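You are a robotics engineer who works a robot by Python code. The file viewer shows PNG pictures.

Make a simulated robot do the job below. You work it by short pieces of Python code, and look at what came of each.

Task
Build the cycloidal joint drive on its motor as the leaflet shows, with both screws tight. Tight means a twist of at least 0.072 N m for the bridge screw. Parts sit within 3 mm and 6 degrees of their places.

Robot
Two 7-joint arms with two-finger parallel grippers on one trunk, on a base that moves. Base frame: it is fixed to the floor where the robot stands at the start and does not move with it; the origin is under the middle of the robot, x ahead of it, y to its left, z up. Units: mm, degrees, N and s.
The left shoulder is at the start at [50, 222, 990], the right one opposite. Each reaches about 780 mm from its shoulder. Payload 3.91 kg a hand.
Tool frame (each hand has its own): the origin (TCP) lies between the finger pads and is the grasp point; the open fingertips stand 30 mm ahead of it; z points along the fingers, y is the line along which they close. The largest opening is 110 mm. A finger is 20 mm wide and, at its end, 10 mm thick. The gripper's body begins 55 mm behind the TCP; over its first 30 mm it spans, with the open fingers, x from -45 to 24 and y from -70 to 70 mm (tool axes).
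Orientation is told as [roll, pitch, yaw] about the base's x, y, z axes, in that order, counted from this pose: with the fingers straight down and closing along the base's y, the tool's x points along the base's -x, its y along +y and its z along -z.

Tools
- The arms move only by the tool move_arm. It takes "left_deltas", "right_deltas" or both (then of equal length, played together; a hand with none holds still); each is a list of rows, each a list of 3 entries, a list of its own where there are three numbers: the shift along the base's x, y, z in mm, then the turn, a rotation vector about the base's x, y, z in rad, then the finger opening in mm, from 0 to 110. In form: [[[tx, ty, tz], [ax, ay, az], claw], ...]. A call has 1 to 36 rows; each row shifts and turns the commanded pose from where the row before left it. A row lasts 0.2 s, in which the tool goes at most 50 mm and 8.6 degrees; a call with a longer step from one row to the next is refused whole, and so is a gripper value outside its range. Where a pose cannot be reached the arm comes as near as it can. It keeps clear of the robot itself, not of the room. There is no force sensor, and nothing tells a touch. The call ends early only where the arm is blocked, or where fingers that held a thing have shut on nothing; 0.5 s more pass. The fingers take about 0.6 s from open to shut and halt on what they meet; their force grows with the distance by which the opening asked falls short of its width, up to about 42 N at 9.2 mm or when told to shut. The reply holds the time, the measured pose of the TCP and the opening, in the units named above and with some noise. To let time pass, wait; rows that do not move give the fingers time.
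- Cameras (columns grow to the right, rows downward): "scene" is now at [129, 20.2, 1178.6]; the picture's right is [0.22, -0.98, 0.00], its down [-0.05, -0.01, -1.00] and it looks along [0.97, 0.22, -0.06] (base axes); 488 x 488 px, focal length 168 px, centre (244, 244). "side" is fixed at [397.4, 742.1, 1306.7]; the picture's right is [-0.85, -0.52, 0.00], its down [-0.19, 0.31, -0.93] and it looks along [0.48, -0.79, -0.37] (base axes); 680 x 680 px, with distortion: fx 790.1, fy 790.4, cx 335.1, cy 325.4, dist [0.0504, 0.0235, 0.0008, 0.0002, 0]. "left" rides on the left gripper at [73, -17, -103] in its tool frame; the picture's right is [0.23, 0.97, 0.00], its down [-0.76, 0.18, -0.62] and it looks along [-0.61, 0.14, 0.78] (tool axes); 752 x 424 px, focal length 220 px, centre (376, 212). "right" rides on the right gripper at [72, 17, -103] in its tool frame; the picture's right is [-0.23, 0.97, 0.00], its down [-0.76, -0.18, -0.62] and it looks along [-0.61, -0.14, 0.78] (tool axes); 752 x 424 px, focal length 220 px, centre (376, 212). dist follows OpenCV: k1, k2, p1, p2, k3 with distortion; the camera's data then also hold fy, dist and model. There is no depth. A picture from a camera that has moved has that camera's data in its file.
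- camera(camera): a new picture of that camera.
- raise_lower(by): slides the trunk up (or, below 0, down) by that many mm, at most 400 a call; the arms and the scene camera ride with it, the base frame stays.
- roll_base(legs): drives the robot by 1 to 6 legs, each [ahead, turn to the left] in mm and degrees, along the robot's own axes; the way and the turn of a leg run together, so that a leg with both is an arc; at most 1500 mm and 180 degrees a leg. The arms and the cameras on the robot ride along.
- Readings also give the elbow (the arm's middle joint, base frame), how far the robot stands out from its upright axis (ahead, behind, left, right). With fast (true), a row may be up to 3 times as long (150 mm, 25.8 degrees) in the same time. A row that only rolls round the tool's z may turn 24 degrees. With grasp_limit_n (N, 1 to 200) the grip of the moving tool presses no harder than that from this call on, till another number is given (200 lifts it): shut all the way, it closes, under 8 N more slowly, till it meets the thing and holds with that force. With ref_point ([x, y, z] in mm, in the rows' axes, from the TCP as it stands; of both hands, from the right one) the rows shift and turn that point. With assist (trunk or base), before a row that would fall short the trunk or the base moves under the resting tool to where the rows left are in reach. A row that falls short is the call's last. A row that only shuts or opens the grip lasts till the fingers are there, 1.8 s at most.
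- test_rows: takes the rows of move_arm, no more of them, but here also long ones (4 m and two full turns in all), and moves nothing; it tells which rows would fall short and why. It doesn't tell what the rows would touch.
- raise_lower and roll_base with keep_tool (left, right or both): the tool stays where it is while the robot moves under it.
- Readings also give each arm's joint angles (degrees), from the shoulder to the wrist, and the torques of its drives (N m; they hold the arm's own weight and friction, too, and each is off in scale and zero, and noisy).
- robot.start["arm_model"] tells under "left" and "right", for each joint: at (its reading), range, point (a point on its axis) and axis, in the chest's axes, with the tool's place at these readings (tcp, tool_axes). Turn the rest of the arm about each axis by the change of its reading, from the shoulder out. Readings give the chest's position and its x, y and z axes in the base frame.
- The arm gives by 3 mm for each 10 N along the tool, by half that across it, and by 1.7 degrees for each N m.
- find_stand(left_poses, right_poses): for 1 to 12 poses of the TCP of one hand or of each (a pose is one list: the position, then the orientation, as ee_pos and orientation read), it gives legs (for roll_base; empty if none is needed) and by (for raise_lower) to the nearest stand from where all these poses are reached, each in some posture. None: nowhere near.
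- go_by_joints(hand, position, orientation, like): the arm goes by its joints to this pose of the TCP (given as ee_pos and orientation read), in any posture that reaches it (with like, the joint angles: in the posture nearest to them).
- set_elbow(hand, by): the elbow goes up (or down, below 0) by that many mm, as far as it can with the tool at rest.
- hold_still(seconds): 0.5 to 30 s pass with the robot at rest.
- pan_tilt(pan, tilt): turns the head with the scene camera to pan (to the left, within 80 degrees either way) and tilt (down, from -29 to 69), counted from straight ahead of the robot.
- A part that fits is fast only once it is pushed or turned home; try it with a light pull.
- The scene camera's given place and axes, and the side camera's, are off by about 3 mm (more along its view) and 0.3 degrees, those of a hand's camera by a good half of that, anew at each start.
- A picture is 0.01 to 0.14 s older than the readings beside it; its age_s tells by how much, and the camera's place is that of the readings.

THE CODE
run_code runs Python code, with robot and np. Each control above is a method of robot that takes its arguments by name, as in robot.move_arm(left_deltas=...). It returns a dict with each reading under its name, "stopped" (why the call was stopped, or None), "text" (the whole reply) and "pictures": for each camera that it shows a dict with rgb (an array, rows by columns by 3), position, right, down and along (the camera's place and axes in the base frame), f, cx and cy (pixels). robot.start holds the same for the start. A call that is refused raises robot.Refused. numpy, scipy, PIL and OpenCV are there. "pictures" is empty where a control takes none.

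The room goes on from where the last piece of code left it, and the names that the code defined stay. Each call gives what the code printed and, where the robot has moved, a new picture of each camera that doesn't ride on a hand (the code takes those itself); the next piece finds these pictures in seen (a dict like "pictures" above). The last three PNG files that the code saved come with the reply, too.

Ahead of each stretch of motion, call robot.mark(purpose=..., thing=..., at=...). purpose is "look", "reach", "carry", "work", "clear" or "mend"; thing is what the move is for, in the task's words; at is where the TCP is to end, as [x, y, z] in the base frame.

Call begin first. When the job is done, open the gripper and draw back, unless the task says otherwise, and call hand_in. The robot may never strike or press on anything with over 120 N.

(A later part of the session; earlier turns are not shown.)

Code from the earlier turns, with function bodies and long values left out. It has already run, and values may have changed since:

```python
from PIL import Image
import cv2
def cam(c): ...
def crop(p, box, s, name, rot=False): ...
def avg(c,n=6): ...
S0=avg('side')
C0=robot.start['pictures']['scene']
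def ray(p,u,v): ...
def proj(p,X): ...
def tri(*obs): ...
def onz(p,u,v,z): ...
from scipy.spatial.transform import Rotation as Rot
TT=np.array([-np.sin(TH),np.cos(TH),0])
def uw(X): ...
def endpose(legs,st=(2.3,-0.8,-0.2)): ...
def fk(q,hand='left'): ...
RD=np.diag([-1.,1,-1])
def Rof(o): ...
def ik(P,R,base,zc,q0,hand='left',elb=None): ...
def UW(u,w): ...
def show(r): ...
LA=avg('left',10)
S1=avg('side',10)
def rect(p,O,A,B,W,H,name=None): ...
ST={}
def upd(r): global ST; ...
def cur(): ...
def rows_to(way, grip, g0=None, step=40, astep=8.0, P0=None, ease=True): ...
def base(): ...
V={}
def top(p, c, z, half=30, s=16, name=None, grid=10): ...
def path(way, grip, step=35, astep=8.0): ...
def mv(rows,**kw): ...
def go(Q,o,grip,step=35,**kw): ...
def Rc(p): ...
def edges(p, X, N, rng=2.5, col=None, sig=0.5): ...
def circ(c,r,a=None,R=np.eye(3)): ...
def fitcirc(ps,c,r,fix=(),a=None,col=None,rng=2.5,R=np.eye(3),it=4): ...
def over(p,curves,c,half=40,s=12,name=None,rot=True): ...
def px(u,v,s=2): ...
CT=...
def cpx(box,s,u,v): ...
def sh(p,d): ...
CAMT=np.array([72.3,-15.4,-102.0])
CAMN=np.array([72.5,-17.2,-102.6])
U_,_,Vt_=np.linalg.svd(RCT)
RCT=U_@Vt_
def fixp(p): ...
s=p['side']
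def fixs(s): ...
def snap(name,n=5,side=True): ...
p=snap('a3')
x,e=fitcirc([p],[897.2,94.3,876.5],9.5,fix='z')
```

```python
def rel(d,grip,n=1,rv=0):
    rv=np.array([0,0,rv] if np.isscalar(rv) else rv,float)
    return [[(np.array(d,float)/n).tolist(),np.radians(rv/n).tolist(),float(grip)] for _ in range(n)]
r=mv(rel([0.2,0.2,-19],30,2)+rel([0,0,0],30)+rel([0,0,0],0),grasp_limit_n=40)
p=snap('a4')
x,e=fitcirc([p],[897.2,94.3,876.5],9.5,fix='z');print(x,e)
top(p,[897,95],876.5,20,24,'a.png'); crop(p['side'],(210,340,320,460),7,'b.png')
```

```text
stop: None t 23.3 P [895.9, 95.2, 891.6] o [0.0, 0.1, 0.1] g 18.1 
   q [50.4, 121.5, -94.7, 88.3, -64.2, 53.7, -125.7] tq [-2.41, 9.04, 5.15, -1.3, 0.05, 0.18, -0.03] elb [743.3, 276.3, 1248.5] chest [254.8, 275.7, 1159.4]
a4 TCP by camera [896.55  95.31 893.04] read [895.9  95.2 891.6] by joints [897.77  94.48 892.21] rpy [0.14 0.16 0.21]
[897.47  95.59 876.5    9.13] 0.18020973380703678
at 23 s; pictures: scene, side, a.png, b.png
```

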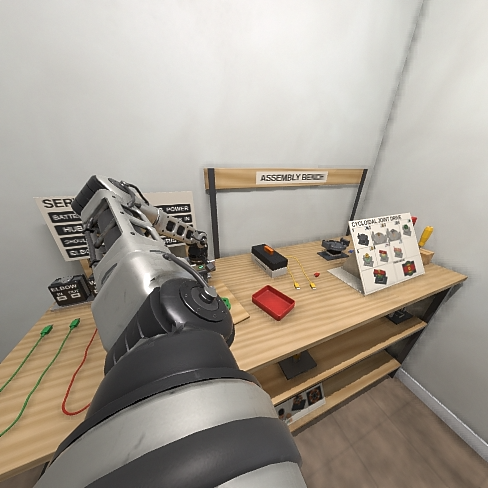

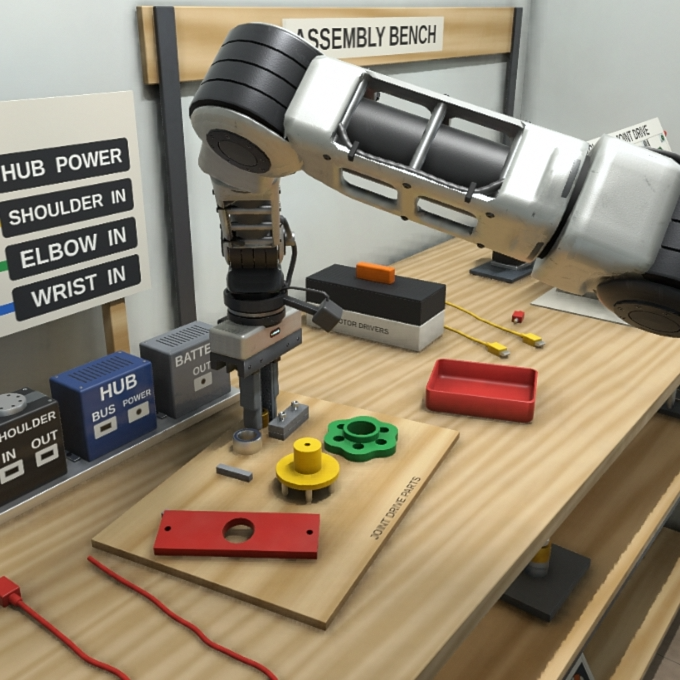

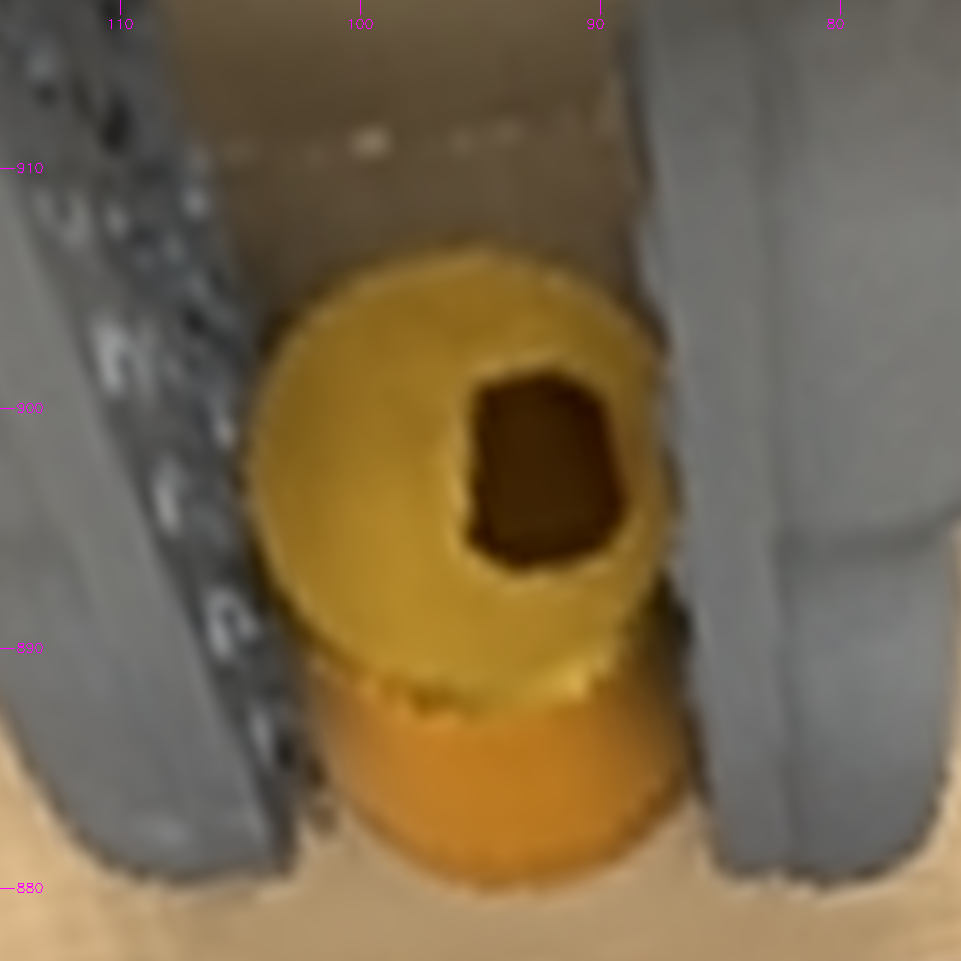

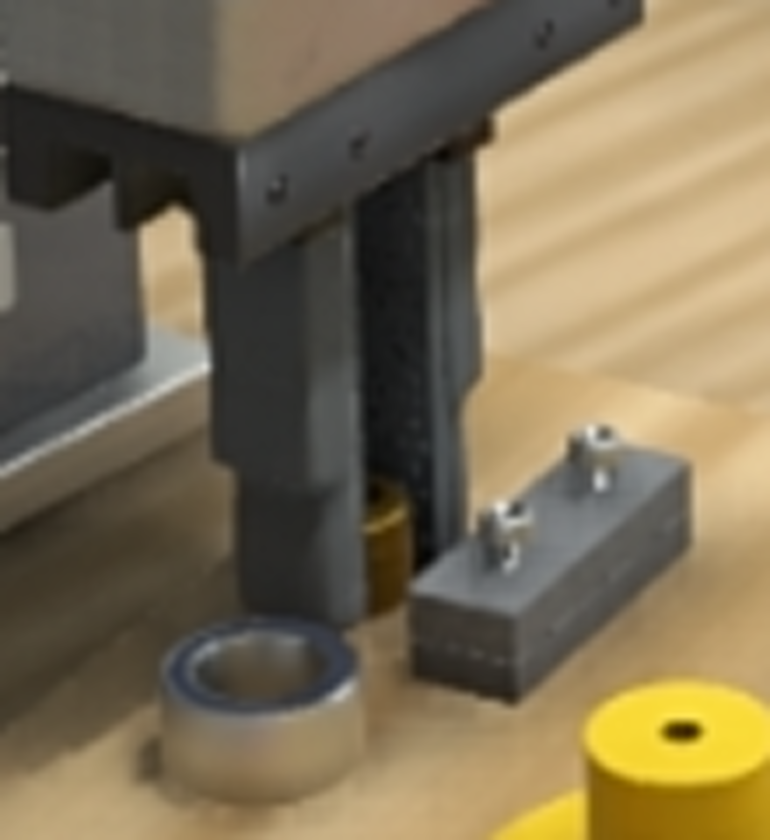

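```python
def onw(p,u,v,w):
    o,d=ray(p,u,v); return o+d*(w-o@TT)/(d@TT)
for w in [-1010,-960,-910]: print('sill',[np.r_[uw(X),X[2]] for X in [onw(LA,*px(1255,265),w),onw(LA,*px(1504,290),w)]])
pl=[onz(S1,450+u/8-.5,190+v/8-.5,856) for u,v in [(157,643),(492,720),(806,570)]]; print(pl,(pl[0]+pl[2])/2)
Mc=(pl[0]+pl[2])/2
o,d=ray(S1,490+500/20-.5,205+335/20-.5); print('shaft top',o+d*(Mc[1]-o[1])/d[1], uw(Mc))
T=[*UW(935,302-215),1050]
rows=rel([0,0,40],0,2)
P,R=cur(); ST0=ST; ST=dict(ST); ST['left_ee_pos']=P+[0,0,40]
rows+=path([(T,165,165)],0); ST=ST0
print(len(rows),robot.test_rows(left_deltas=rows)['text'])
```

```text
sill [array([    3.6 , -1010.  ,  1037.38]), array([ -253.66, -1010.  ,  1040.06])]
sill [array([  44.07, -960.  , 1062.  ]), array([-192.8 , -960.  , 1064.46])]
sill [array([  84.54, -910.  , 1086.61]), array([-131.93, -910.  , 1088.86])]
[array([ 923.54, -594.59,  856.  ]), array([ 837.07, -580.28,  856.  ]), array([ 812.43, -729.68,  856.  ])] [ 867.99 -662.13  856.  ]
shaft top [ 867.28 -662.13  941.64] [ 937.36 -559.62]
23 every row is in reach
at 23 s; pictures: scene, side
```

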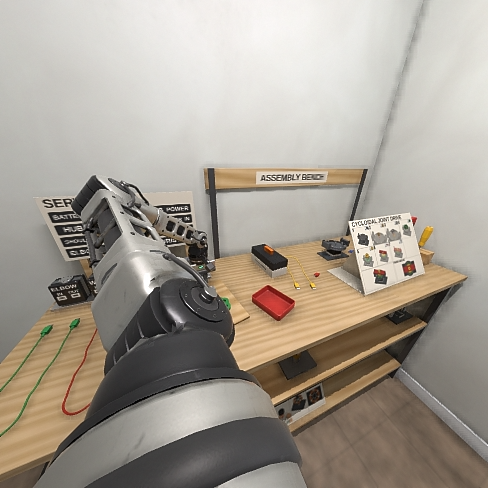

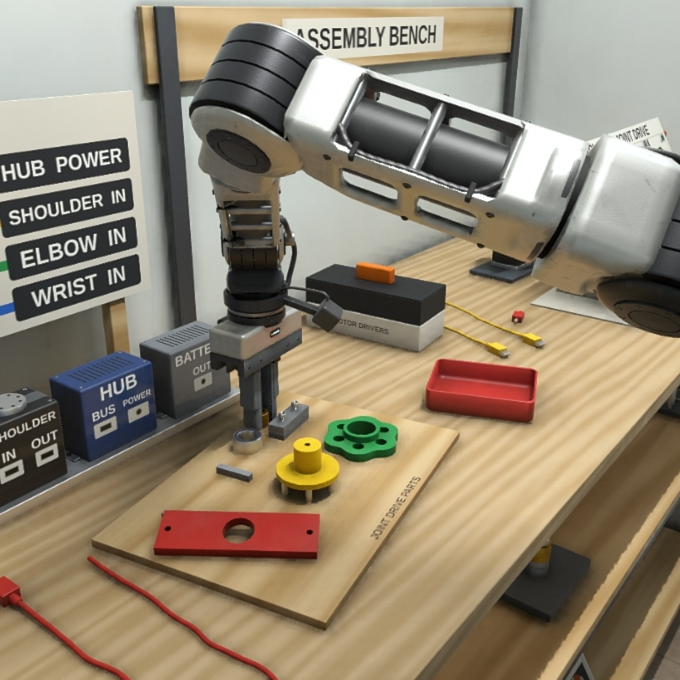

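```python
X,res=tri((S0,165,8),(C0,292.5,213));print('post top',X,uw(X),res)
X,res=tri((S0,138,6),(C0,288.5,213));print('board end',X,uw(X),res)
X,res=tri((S0,132,91),(C0,275,228));print('sign',X,uw(X),res)
```

```text
post top [1117.26  -36.13 1303.64] [1114.16   90.58] [array([-0.2,  3.1]), array([ 0.1, -0.6])]
board end [1140.44  -15.04 1306.32] [1134.81  114.15] [array([-0.1,  2.4]), array([ 0.1, -0.5])]
sign [1089.23   58.94 1217.78] [1075.56  181.87] [array([-0. ,  1.8]), array([ 0.1, -0.3])]
at 23 s; pictures: none, as the robot has not moved
```

```python
robot.mark(purpose='carry',thing='eccentric cam',at=[867,-665,945])
r=mv(rows)
p=snap('a5'); print(uw(r['left_elbow']))
crop(p,(0,0,752,424),2,'a.png',True)
```

```text
stop: stopped in row 16 (left hand): the held thing left the tool; the commanded pose is now the measured one t 26.7 P [921.5, 23.4, 1006.1] o [0.2, -0.4, 101.9] g 0.0 
   q [25.0, 121.6, -64.4, 75.0, -50.4, 68.4, -28.0] tq [-0.09, 12.3, 4.85, -2.37, 0.0, 0.11, -0.03] elb [736.3, 220.4, 1289.4] chest [253.6, 276.0, 1161.3]
a5 TCP by camera [ 921.46   22.33 1006.37] read [ 921.5   23.4 1006.1] by joints [ 921.42   22.07 1006.75] rpy [  0.09  -0.27 101.91]
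[706.62 302.33]
at 27 s; pictures: scene, side, a.png
```

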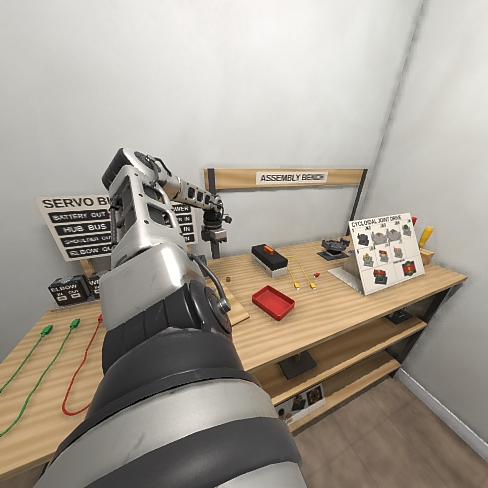

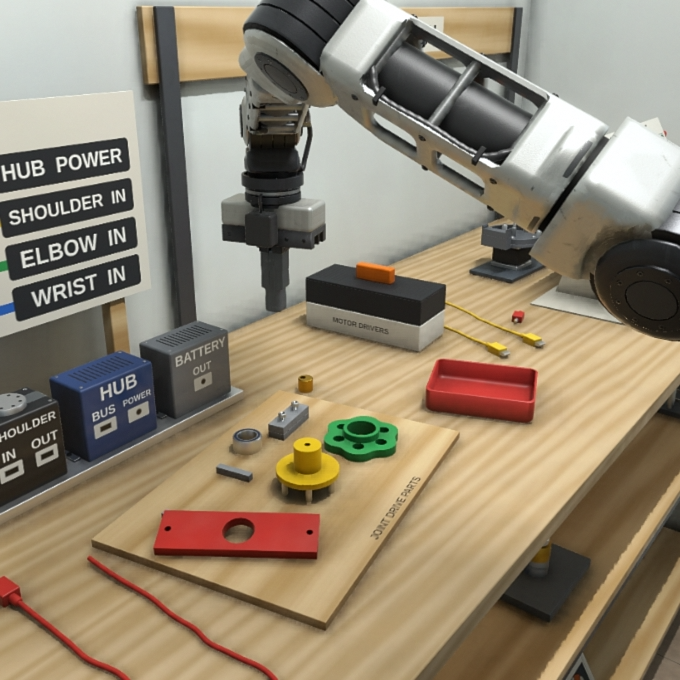

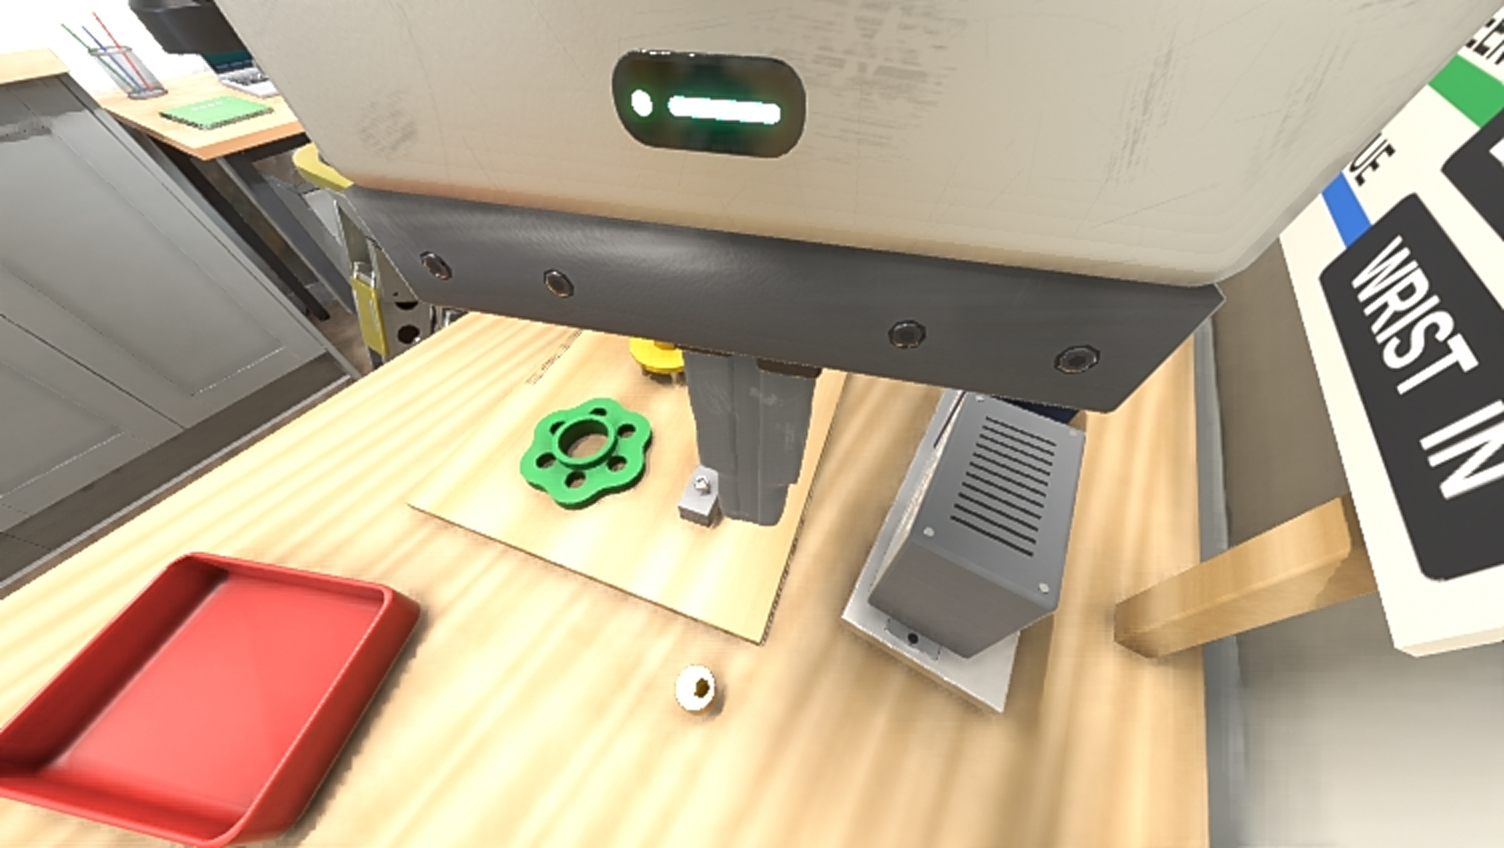

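```python
p=snap('a5',12)
s=p['side']
c,res=tri((p,*px(695,688)),(s,305,378.5));print(c,res)
a=over(s,[],(305,383),16,24,rot=False); b=over(S1,[],(260,418),16,24,rot=False)
Image.fromarray(np.hstack([a,b])).save('a.png')
top(p,c,c[2],20,20,'b.png')
d=np.abs(s['rgb'].astype(int)-S1['rgb']).max(2).astype(np.uint8); crop(np.dstack([d]*3),(80,340,480,640),2,'c.png')
```

```text
a5 TCP by camera [ 921.46   22.33 1006.37] read [ 921.5   23.4 1006.1] by joints [ 921.42   22.07 1006.75] rpy [  0.09  -0.27 101.91]
[913.42 -25.81 865.5 ] [array([-1.1,  0.2]), array([ 0.8, -0.1])]
at 27 s; pictures: a.png, b.png, c.png
```

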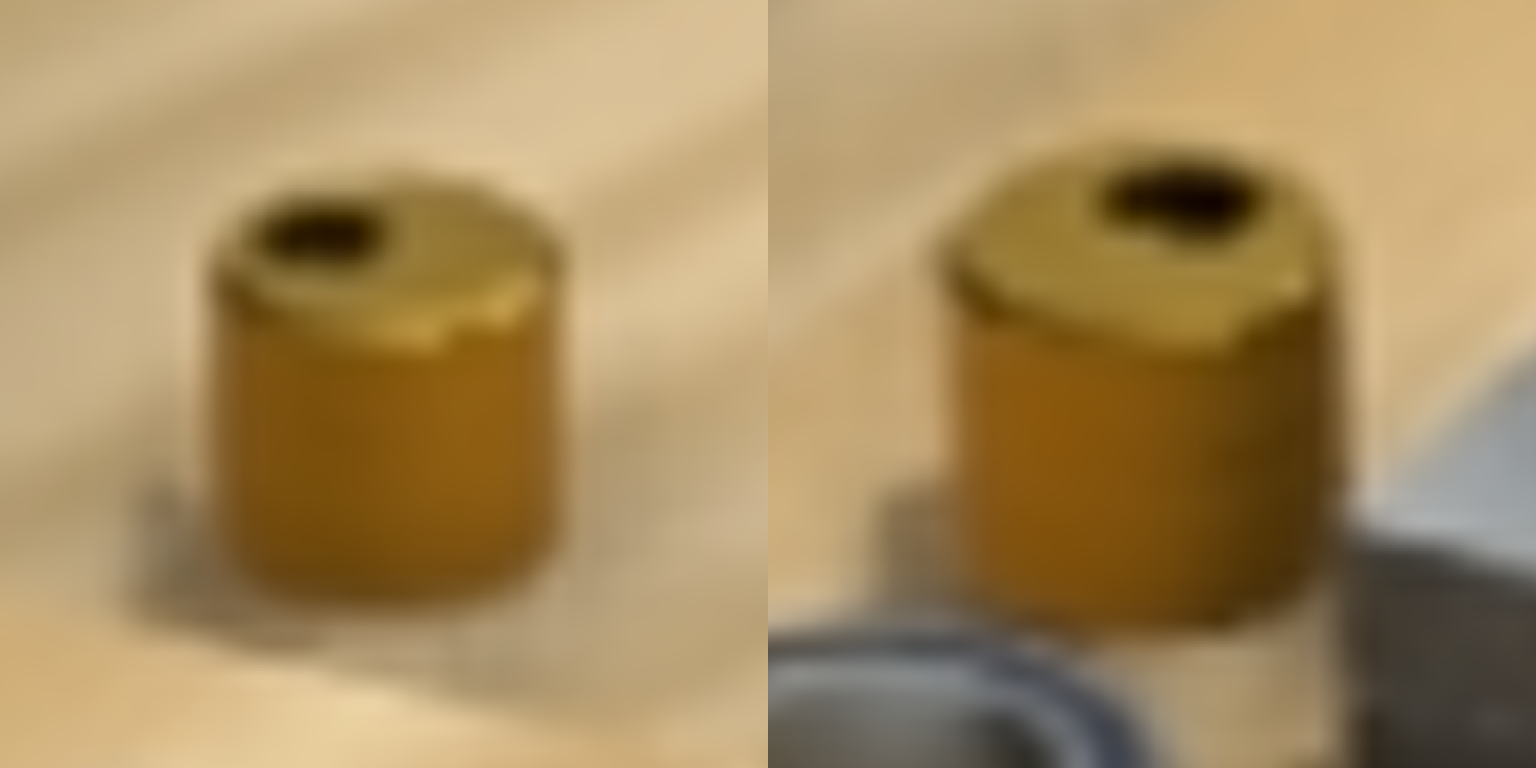

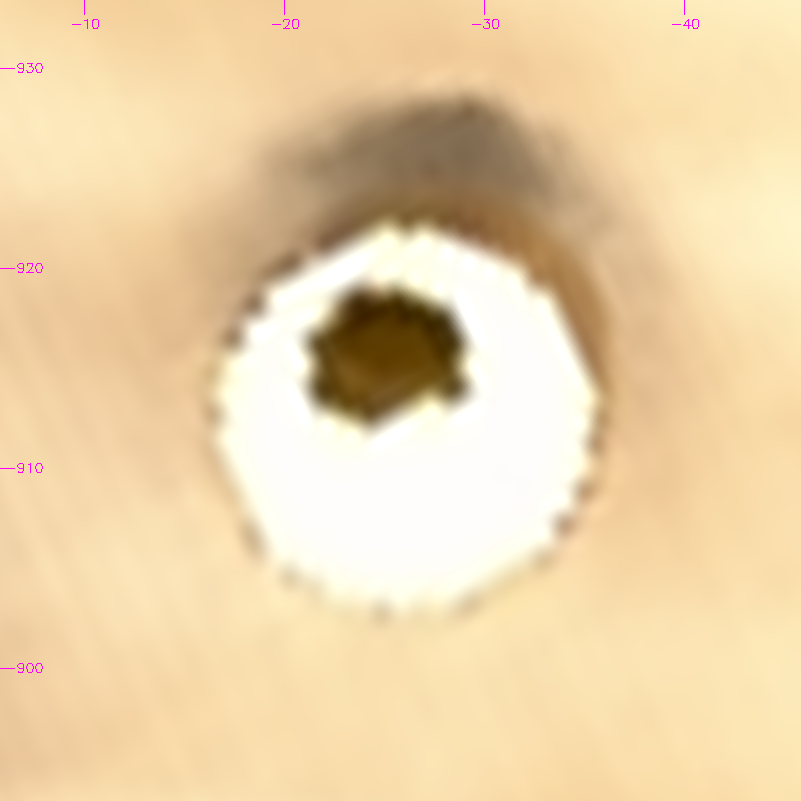

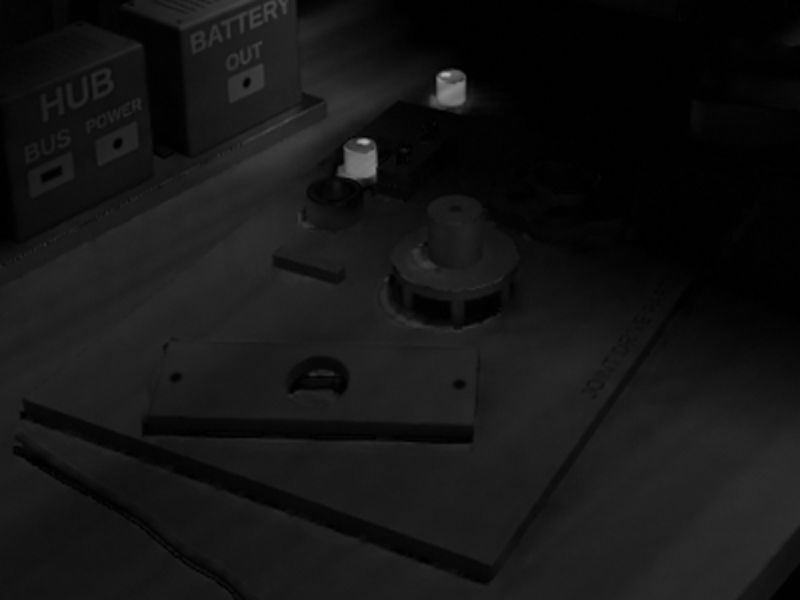

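```python
print(onz(s,305+(388-384)/24,383+(252-384)/24,869.5),onz(p,*px(695,688),869.5))
robot.mark(purpose='mend',thing='eccentric cam',at=[913,-25,884])
r=mv(path([([913,-25,930],15),([913,-25,906],15)],34))
p=snap('a6')
x,e=fitcirc([p],[913,-25,869.5],9.3,fix='z',rng=5);print(x,e)
top(p,[913,-25],869.5,25,20,'a.png'); over(p['side'],[],(305,373),50,8,'b.png',rot=False);
```

```text
[910.91 -20.71 869.5 ] [913.24 -26.72 869.5 ]
stop: None t 29.7 P [913.5, -24.8, 905.5] o [-0.2, -0.1, 15.1] g 34.0 
   q [31.7, 105.1, -67.0, 70.1, -63.7, 63.6, -106.2] tq [1.22, 12.74, 5.13, -1.08, 0.03, 0.08, 0.0] elb [758.9, 188.1, 1214.0] chest [253.6, 276.1, 1161.4]
a6 TCP by camera [914.2  -25.15 905.63] read [913.5 -24.8 905.5] by joints [912.78 -25.55 906.86] rpy [-0.27 -0.01 15.2 ]
[911.86 -25.8  869.5    8.58] 0.36429278201855614
at 30 s; pictures: scene, side, a.png, b.png
```

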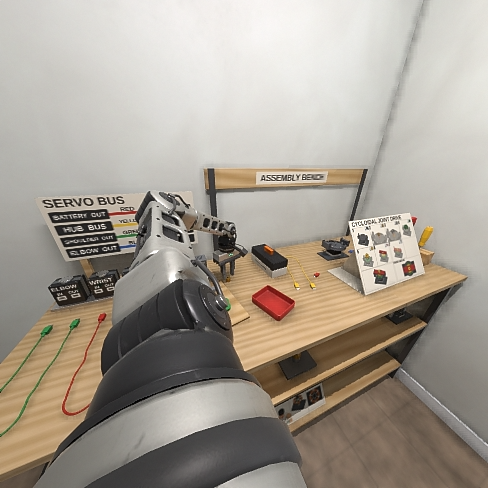

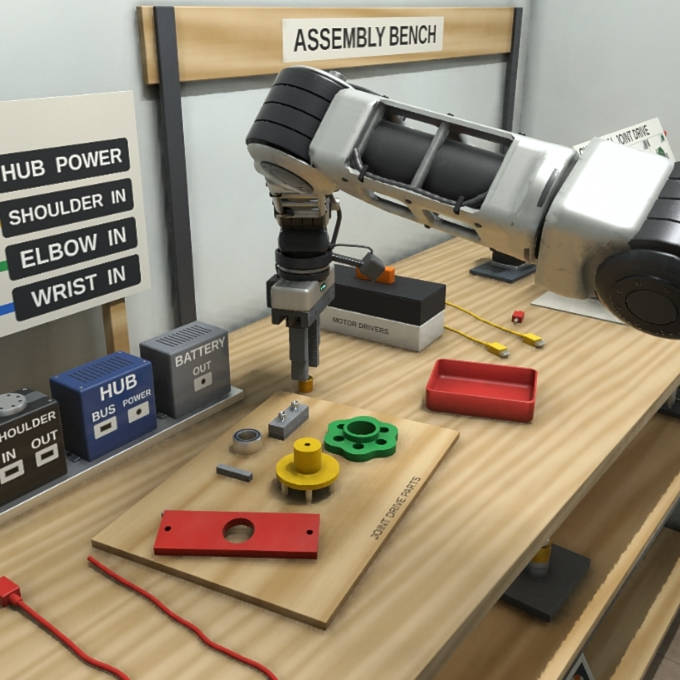

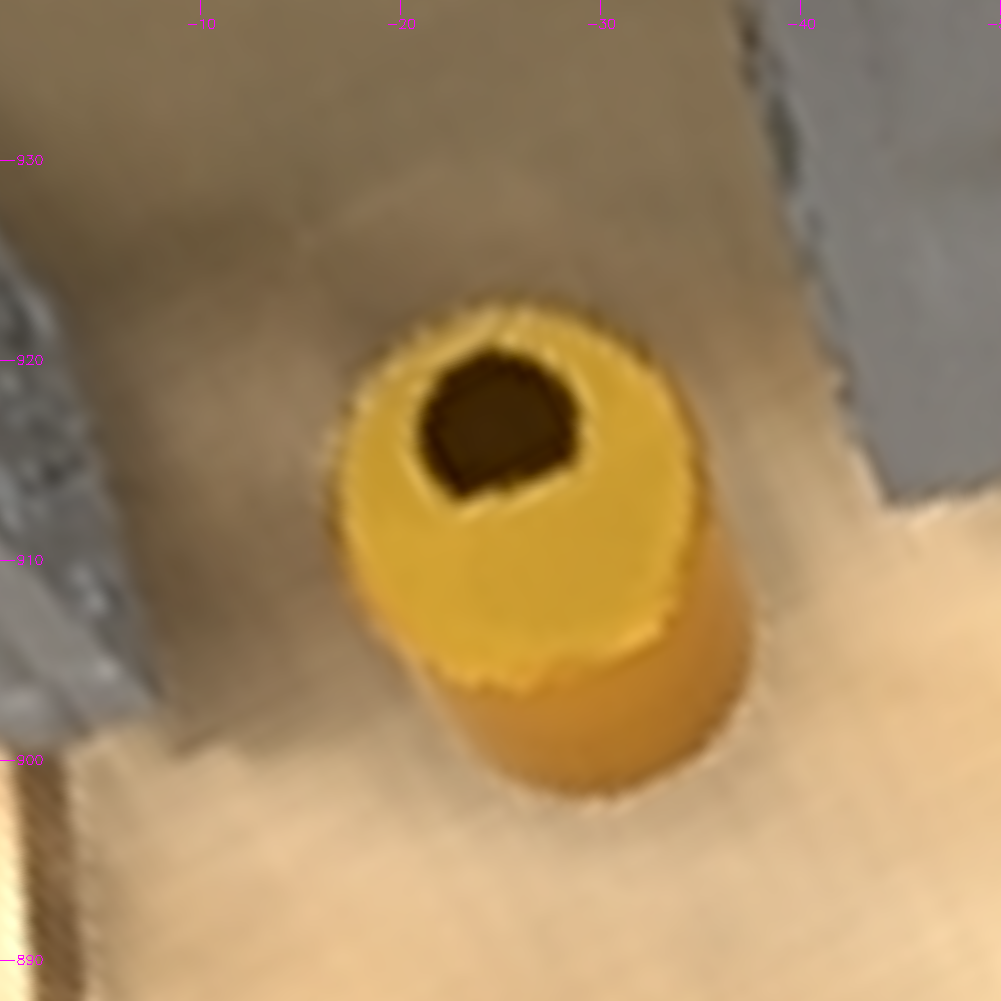

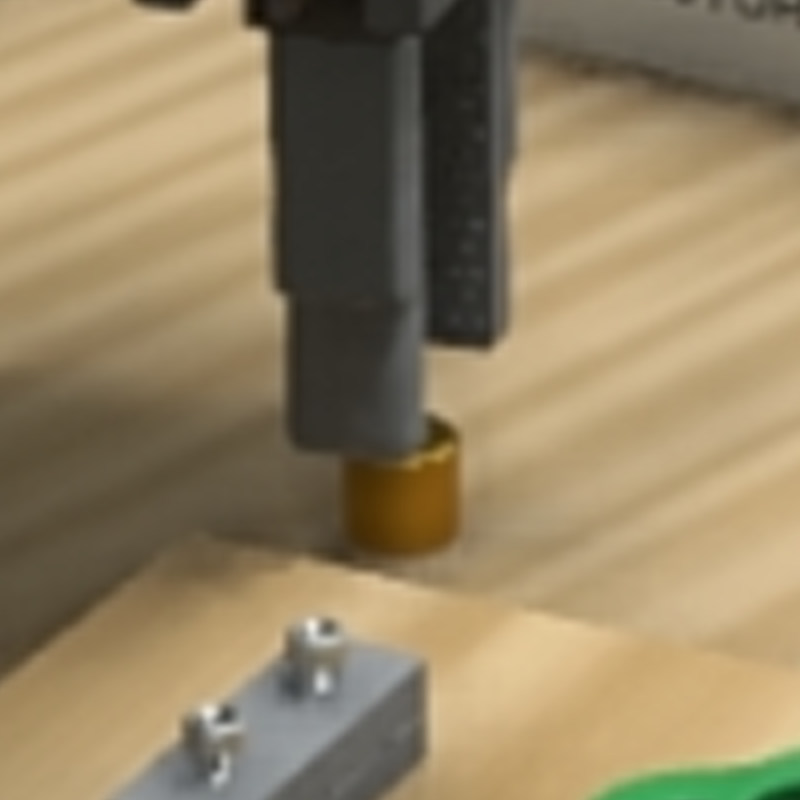

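```python
c,res=tri((p,*proj(p,[913.3,-25.9,869.5])[0]),(s,305+4/24,383+(252-384)/24));print(c,res)
robot.mark(purpose='mend',thing='eccentric cam',at=[914,-25.5,883])
r=mv(rel([0,-0.4,-8],26,2)+rel([0,0,-14.5],26,2)+rel([0,0,0],0),grasp_limit_n=16)
p=snap('a7')
r=mv(rel([0,0,15],0,2))
p2=snap('a8')
def toolcam(p):
    q=dict(CT); q['position']=CAMT.copy(); q['right'],q['down'],q['along']=RCT.T; q['rgb']=p['rgb']; return q
def ttop(p,z,c=(0,0),half=20,s=20,name=None):
    # plan view in the tool frame: up = -x(tool), left = +y(tool)
    W=int(2*half*s); im=rect(toolcam(p),[c[0]-half,c[1]+half,z],[0,-2*half,0],[2*half,0,0],W+1,W+1).copy()
    for k in range(-100,101,5):
        y=int(round((k-c[0]+half)*s)); x=int(round((c[1]+half-k)*s))
        cv2.line(im,(0,y),(14,y),(255,0,255),1); cv2.putText(im,'%d'%k,(16,y+4),0,0.45,(255,0,255),1)
        cv2.line(im,(x,0),(x,14),(255,0,255),1); cv2.putText(im,'%d'%k,(x-10,28),0,0.45,(255,0,255),1)
    if name: Image.fromarray(im).save(name)
    return im
Image.fromarray(np.hstack([ttop(p,15,s=18),ttop(p2,15,s=18)])).save('a.png')
Image.fromarray(np.hstack([over(q['side'],[],(305,373),40,8,rot=False) for q in (p,p2)])).save('b.png')
```

```text
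[914.29 -25.39 866.89] [array([ 0. , -0.3]), array([-0.1, -0.1])]
stop: None t 31.5 P [912.6, -25.0, 882.5] o [-0.2, -0.1, 15.1] g 18.2 
   q [31.0, 102.8, -68.8, 69.0, -63.4, 60.7, -106.5] tq [1.29, 12.83, 4.92, -1.15, 0.03, 0.09, -0.01] elb [761.5, 184.2, 1202.2] chest [253.6, 276.1, 1161.3]
a7 TCP by camera [912.05 -24.85 883.41] read [912.6 -25.  882.5] by joints [911.84 -26.81 883.93] rpy [-0.2   0.03 15.12]
stop: None t 32.3 P [914.2, -26.6, 899.7] o [-0.2, -0.1, 15.1] g 18.1 
   q [31.2, 104.2, -67.3, 69.6, -63.7, 62.6, -106.3] tq [2.01, 12.94, 5.06, -1.26, 0.13, 0.21, -0.07] elb [761.6, 188.2, 1211.8] chest [253.6, 276.1, 1161.3]
a8 TCP by camera [913.56 -25.98 898.2 ] read [914.2 -26.6 899.7] by joints [912.78 -26.95 898.87] rpy [-0.24  0.02 15.15]
at 32 s; pictures: scene, side, a.png, b.png
```

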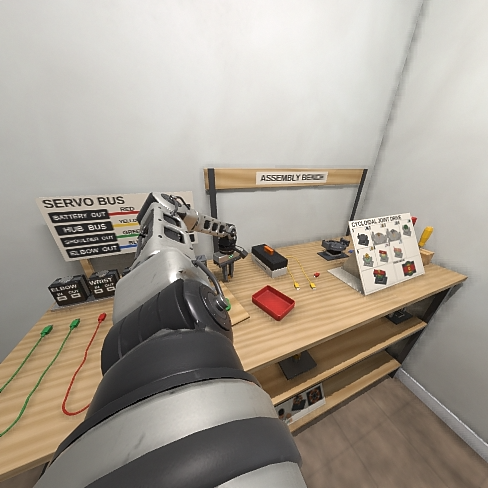

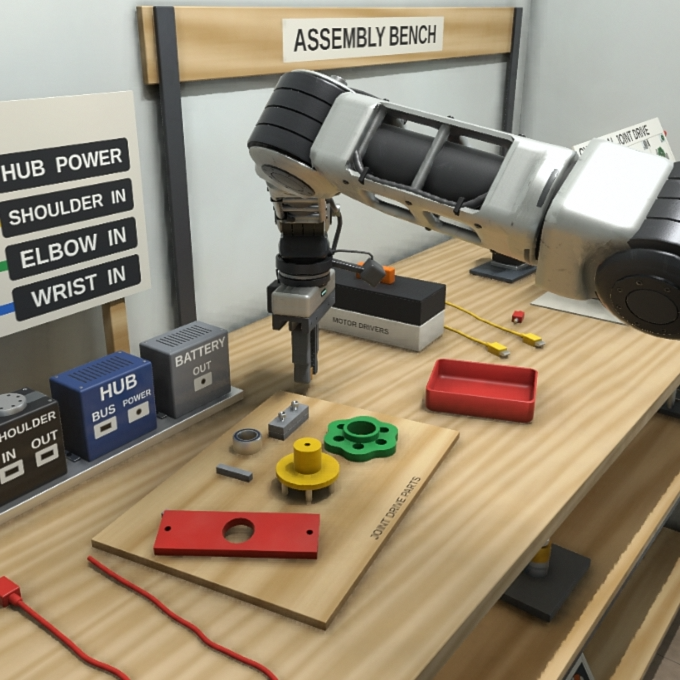

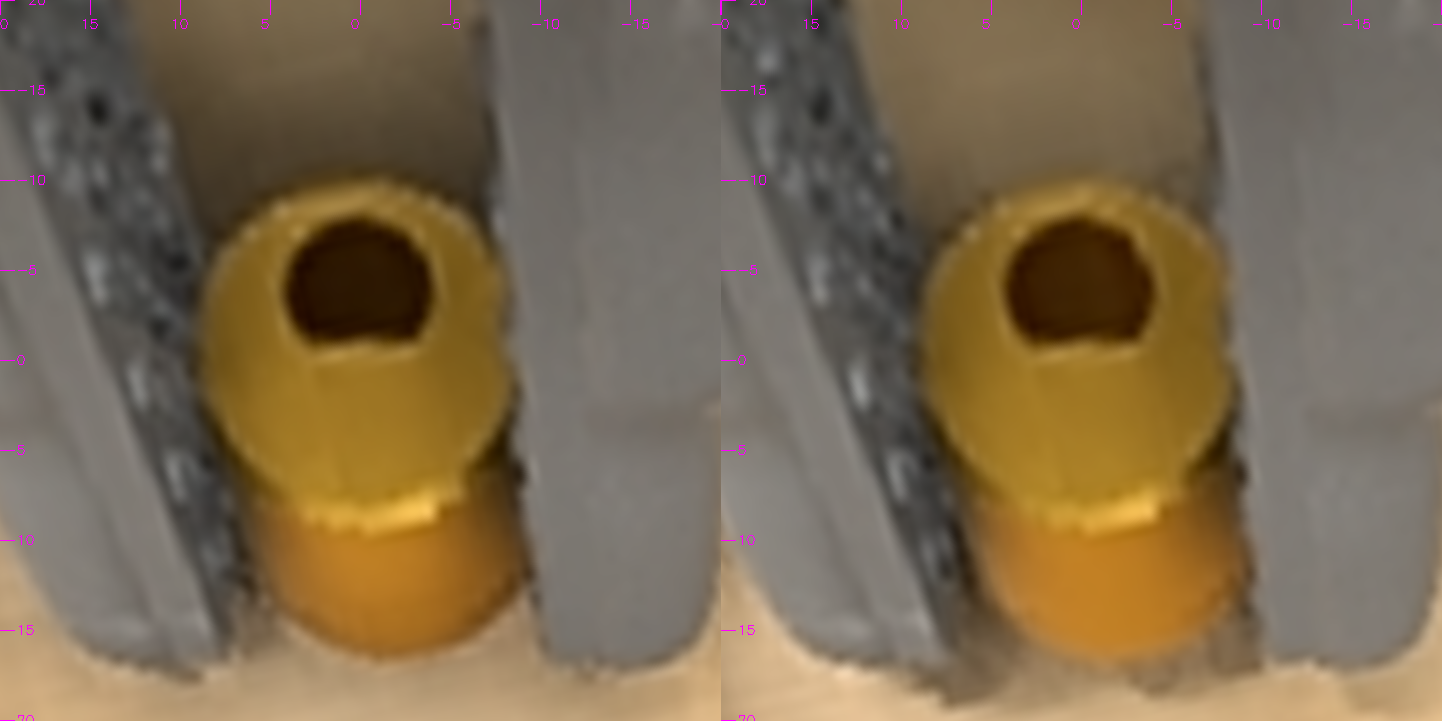

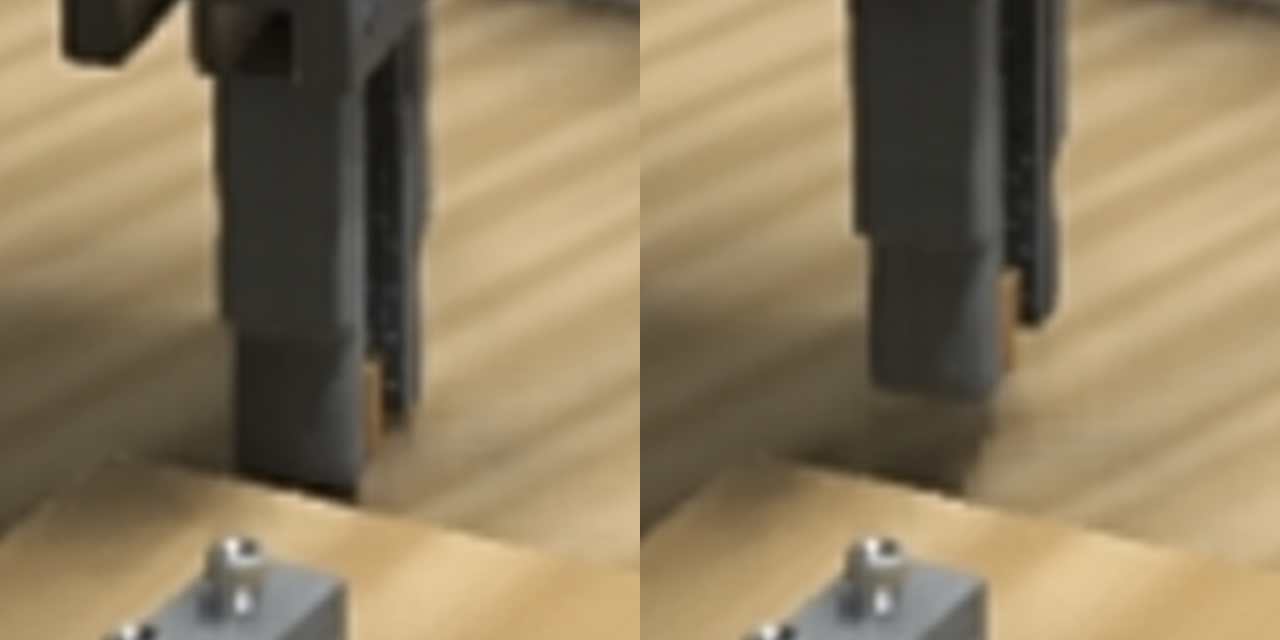

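```python
robot.mark(purpose='carry',thing='eccentric cam',at=[867,-665,945])
r=go([*UW(935,80),1030],81,0,step=18)
p=snap('a9'); print(uw(r['left_elbow']))
Image.fromarray(np.hstack([ttop(p2,15,s=18),ttop(p,15,s=18)])).save('a.png')
```

```text
stop: None t 34.6 P [937.6, -26.6, 1028.1] o [0.2, 0.1, 80.8] g 18.1 
   q [24.8, 111.5, -48.0, 61.8, -62.3, 81.5, -45.8] tq [1.9, 13.82, 5.16, -1.42, 0.11, 0.06, -0.05] elb [752.2, 190.9, 1253.5] chest [253.6, 276.0, 1161.4]
a9 TCP by camera [ 935.86  -24.64 1028.97] read [ 937.6  -26.6 1028.1] by joints [ 936.07  -25.74 1029.78] rpy [ 0.11  0.05 80.84]
[725.75 274.82]
at 35 s; pictures: scene, side, a.png
```

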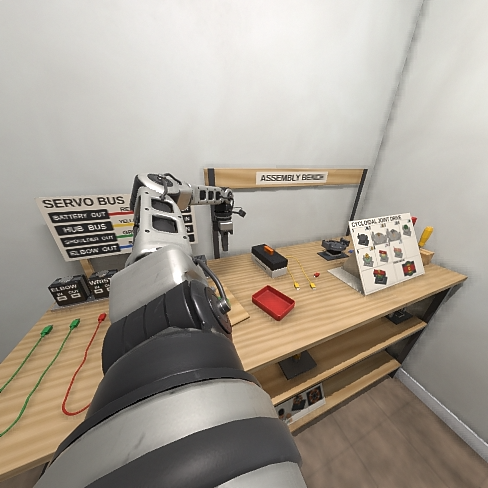

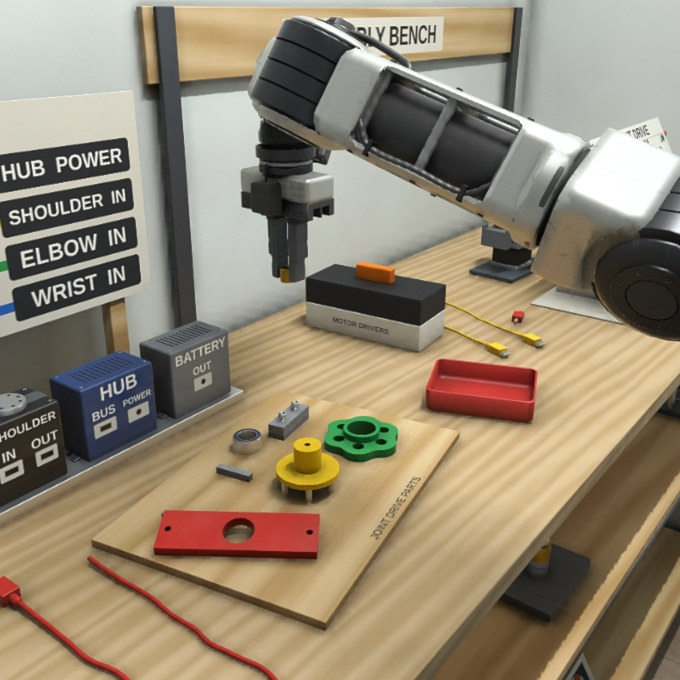

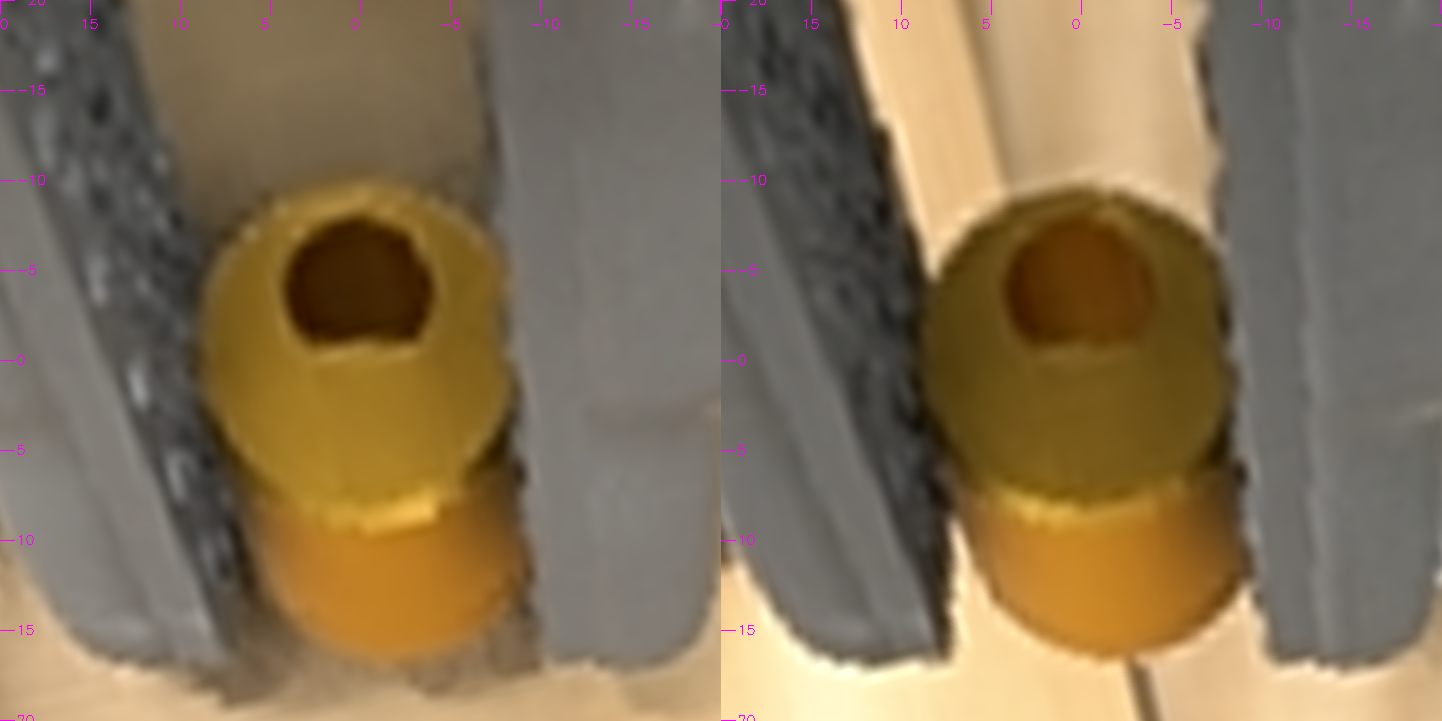

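```python
robot.mark(purpose='carry',thing='eccentric cam',at=[867,-665,945])
r=upd(robot.roll_base(legs=[[645,0]])); show(r); print(uw(r['robot x, y, heading']),uw(r['left_ee_pos']),uw(r['right_ee_pos']))
p=snap('m1',8)
crop(p,(0,0,752,424),2,'a.png',True)
top(p,[867,-662],920,85,6,'b.png'); over(p['side'],[],(515,225),70,7,'c.png',rot=False);
```

```text
stopped None t 38.4
  left_ee_pos [857.5, -673.0, 1028.2]
  left_orientation [0.2, 0.1, 80.7]
  left_gripper_width 18.1
  left_joint angles [24.7, 111.4, -47.8, 61.7, -62.4, 81.5, -45.7]
  left_joint torques [1.28, 13.56, 5.47, -1.58, -0.03, 0.19, -0.02]
  left_elbow [674.6, -451.0, 1252.7]
  robot x, y, heading [175.7, -366.2, -96.8]
  chest position [175.6, -369.5, 1160.4]
[ 216.03 -343.96] [ 928.17 -571.6 ] [ 109.31 -804.8 ]
m1 TCP by camera [ 858.02 -672.23 1028.56] read [ 857.5 -673.  1028.2] by joints [ 857.77 -672.93 1028.76] rpy [ 0.15  0.22 80.7 ]
at 38 s; pictures: scene, side, a.png, b.png, c.png
```

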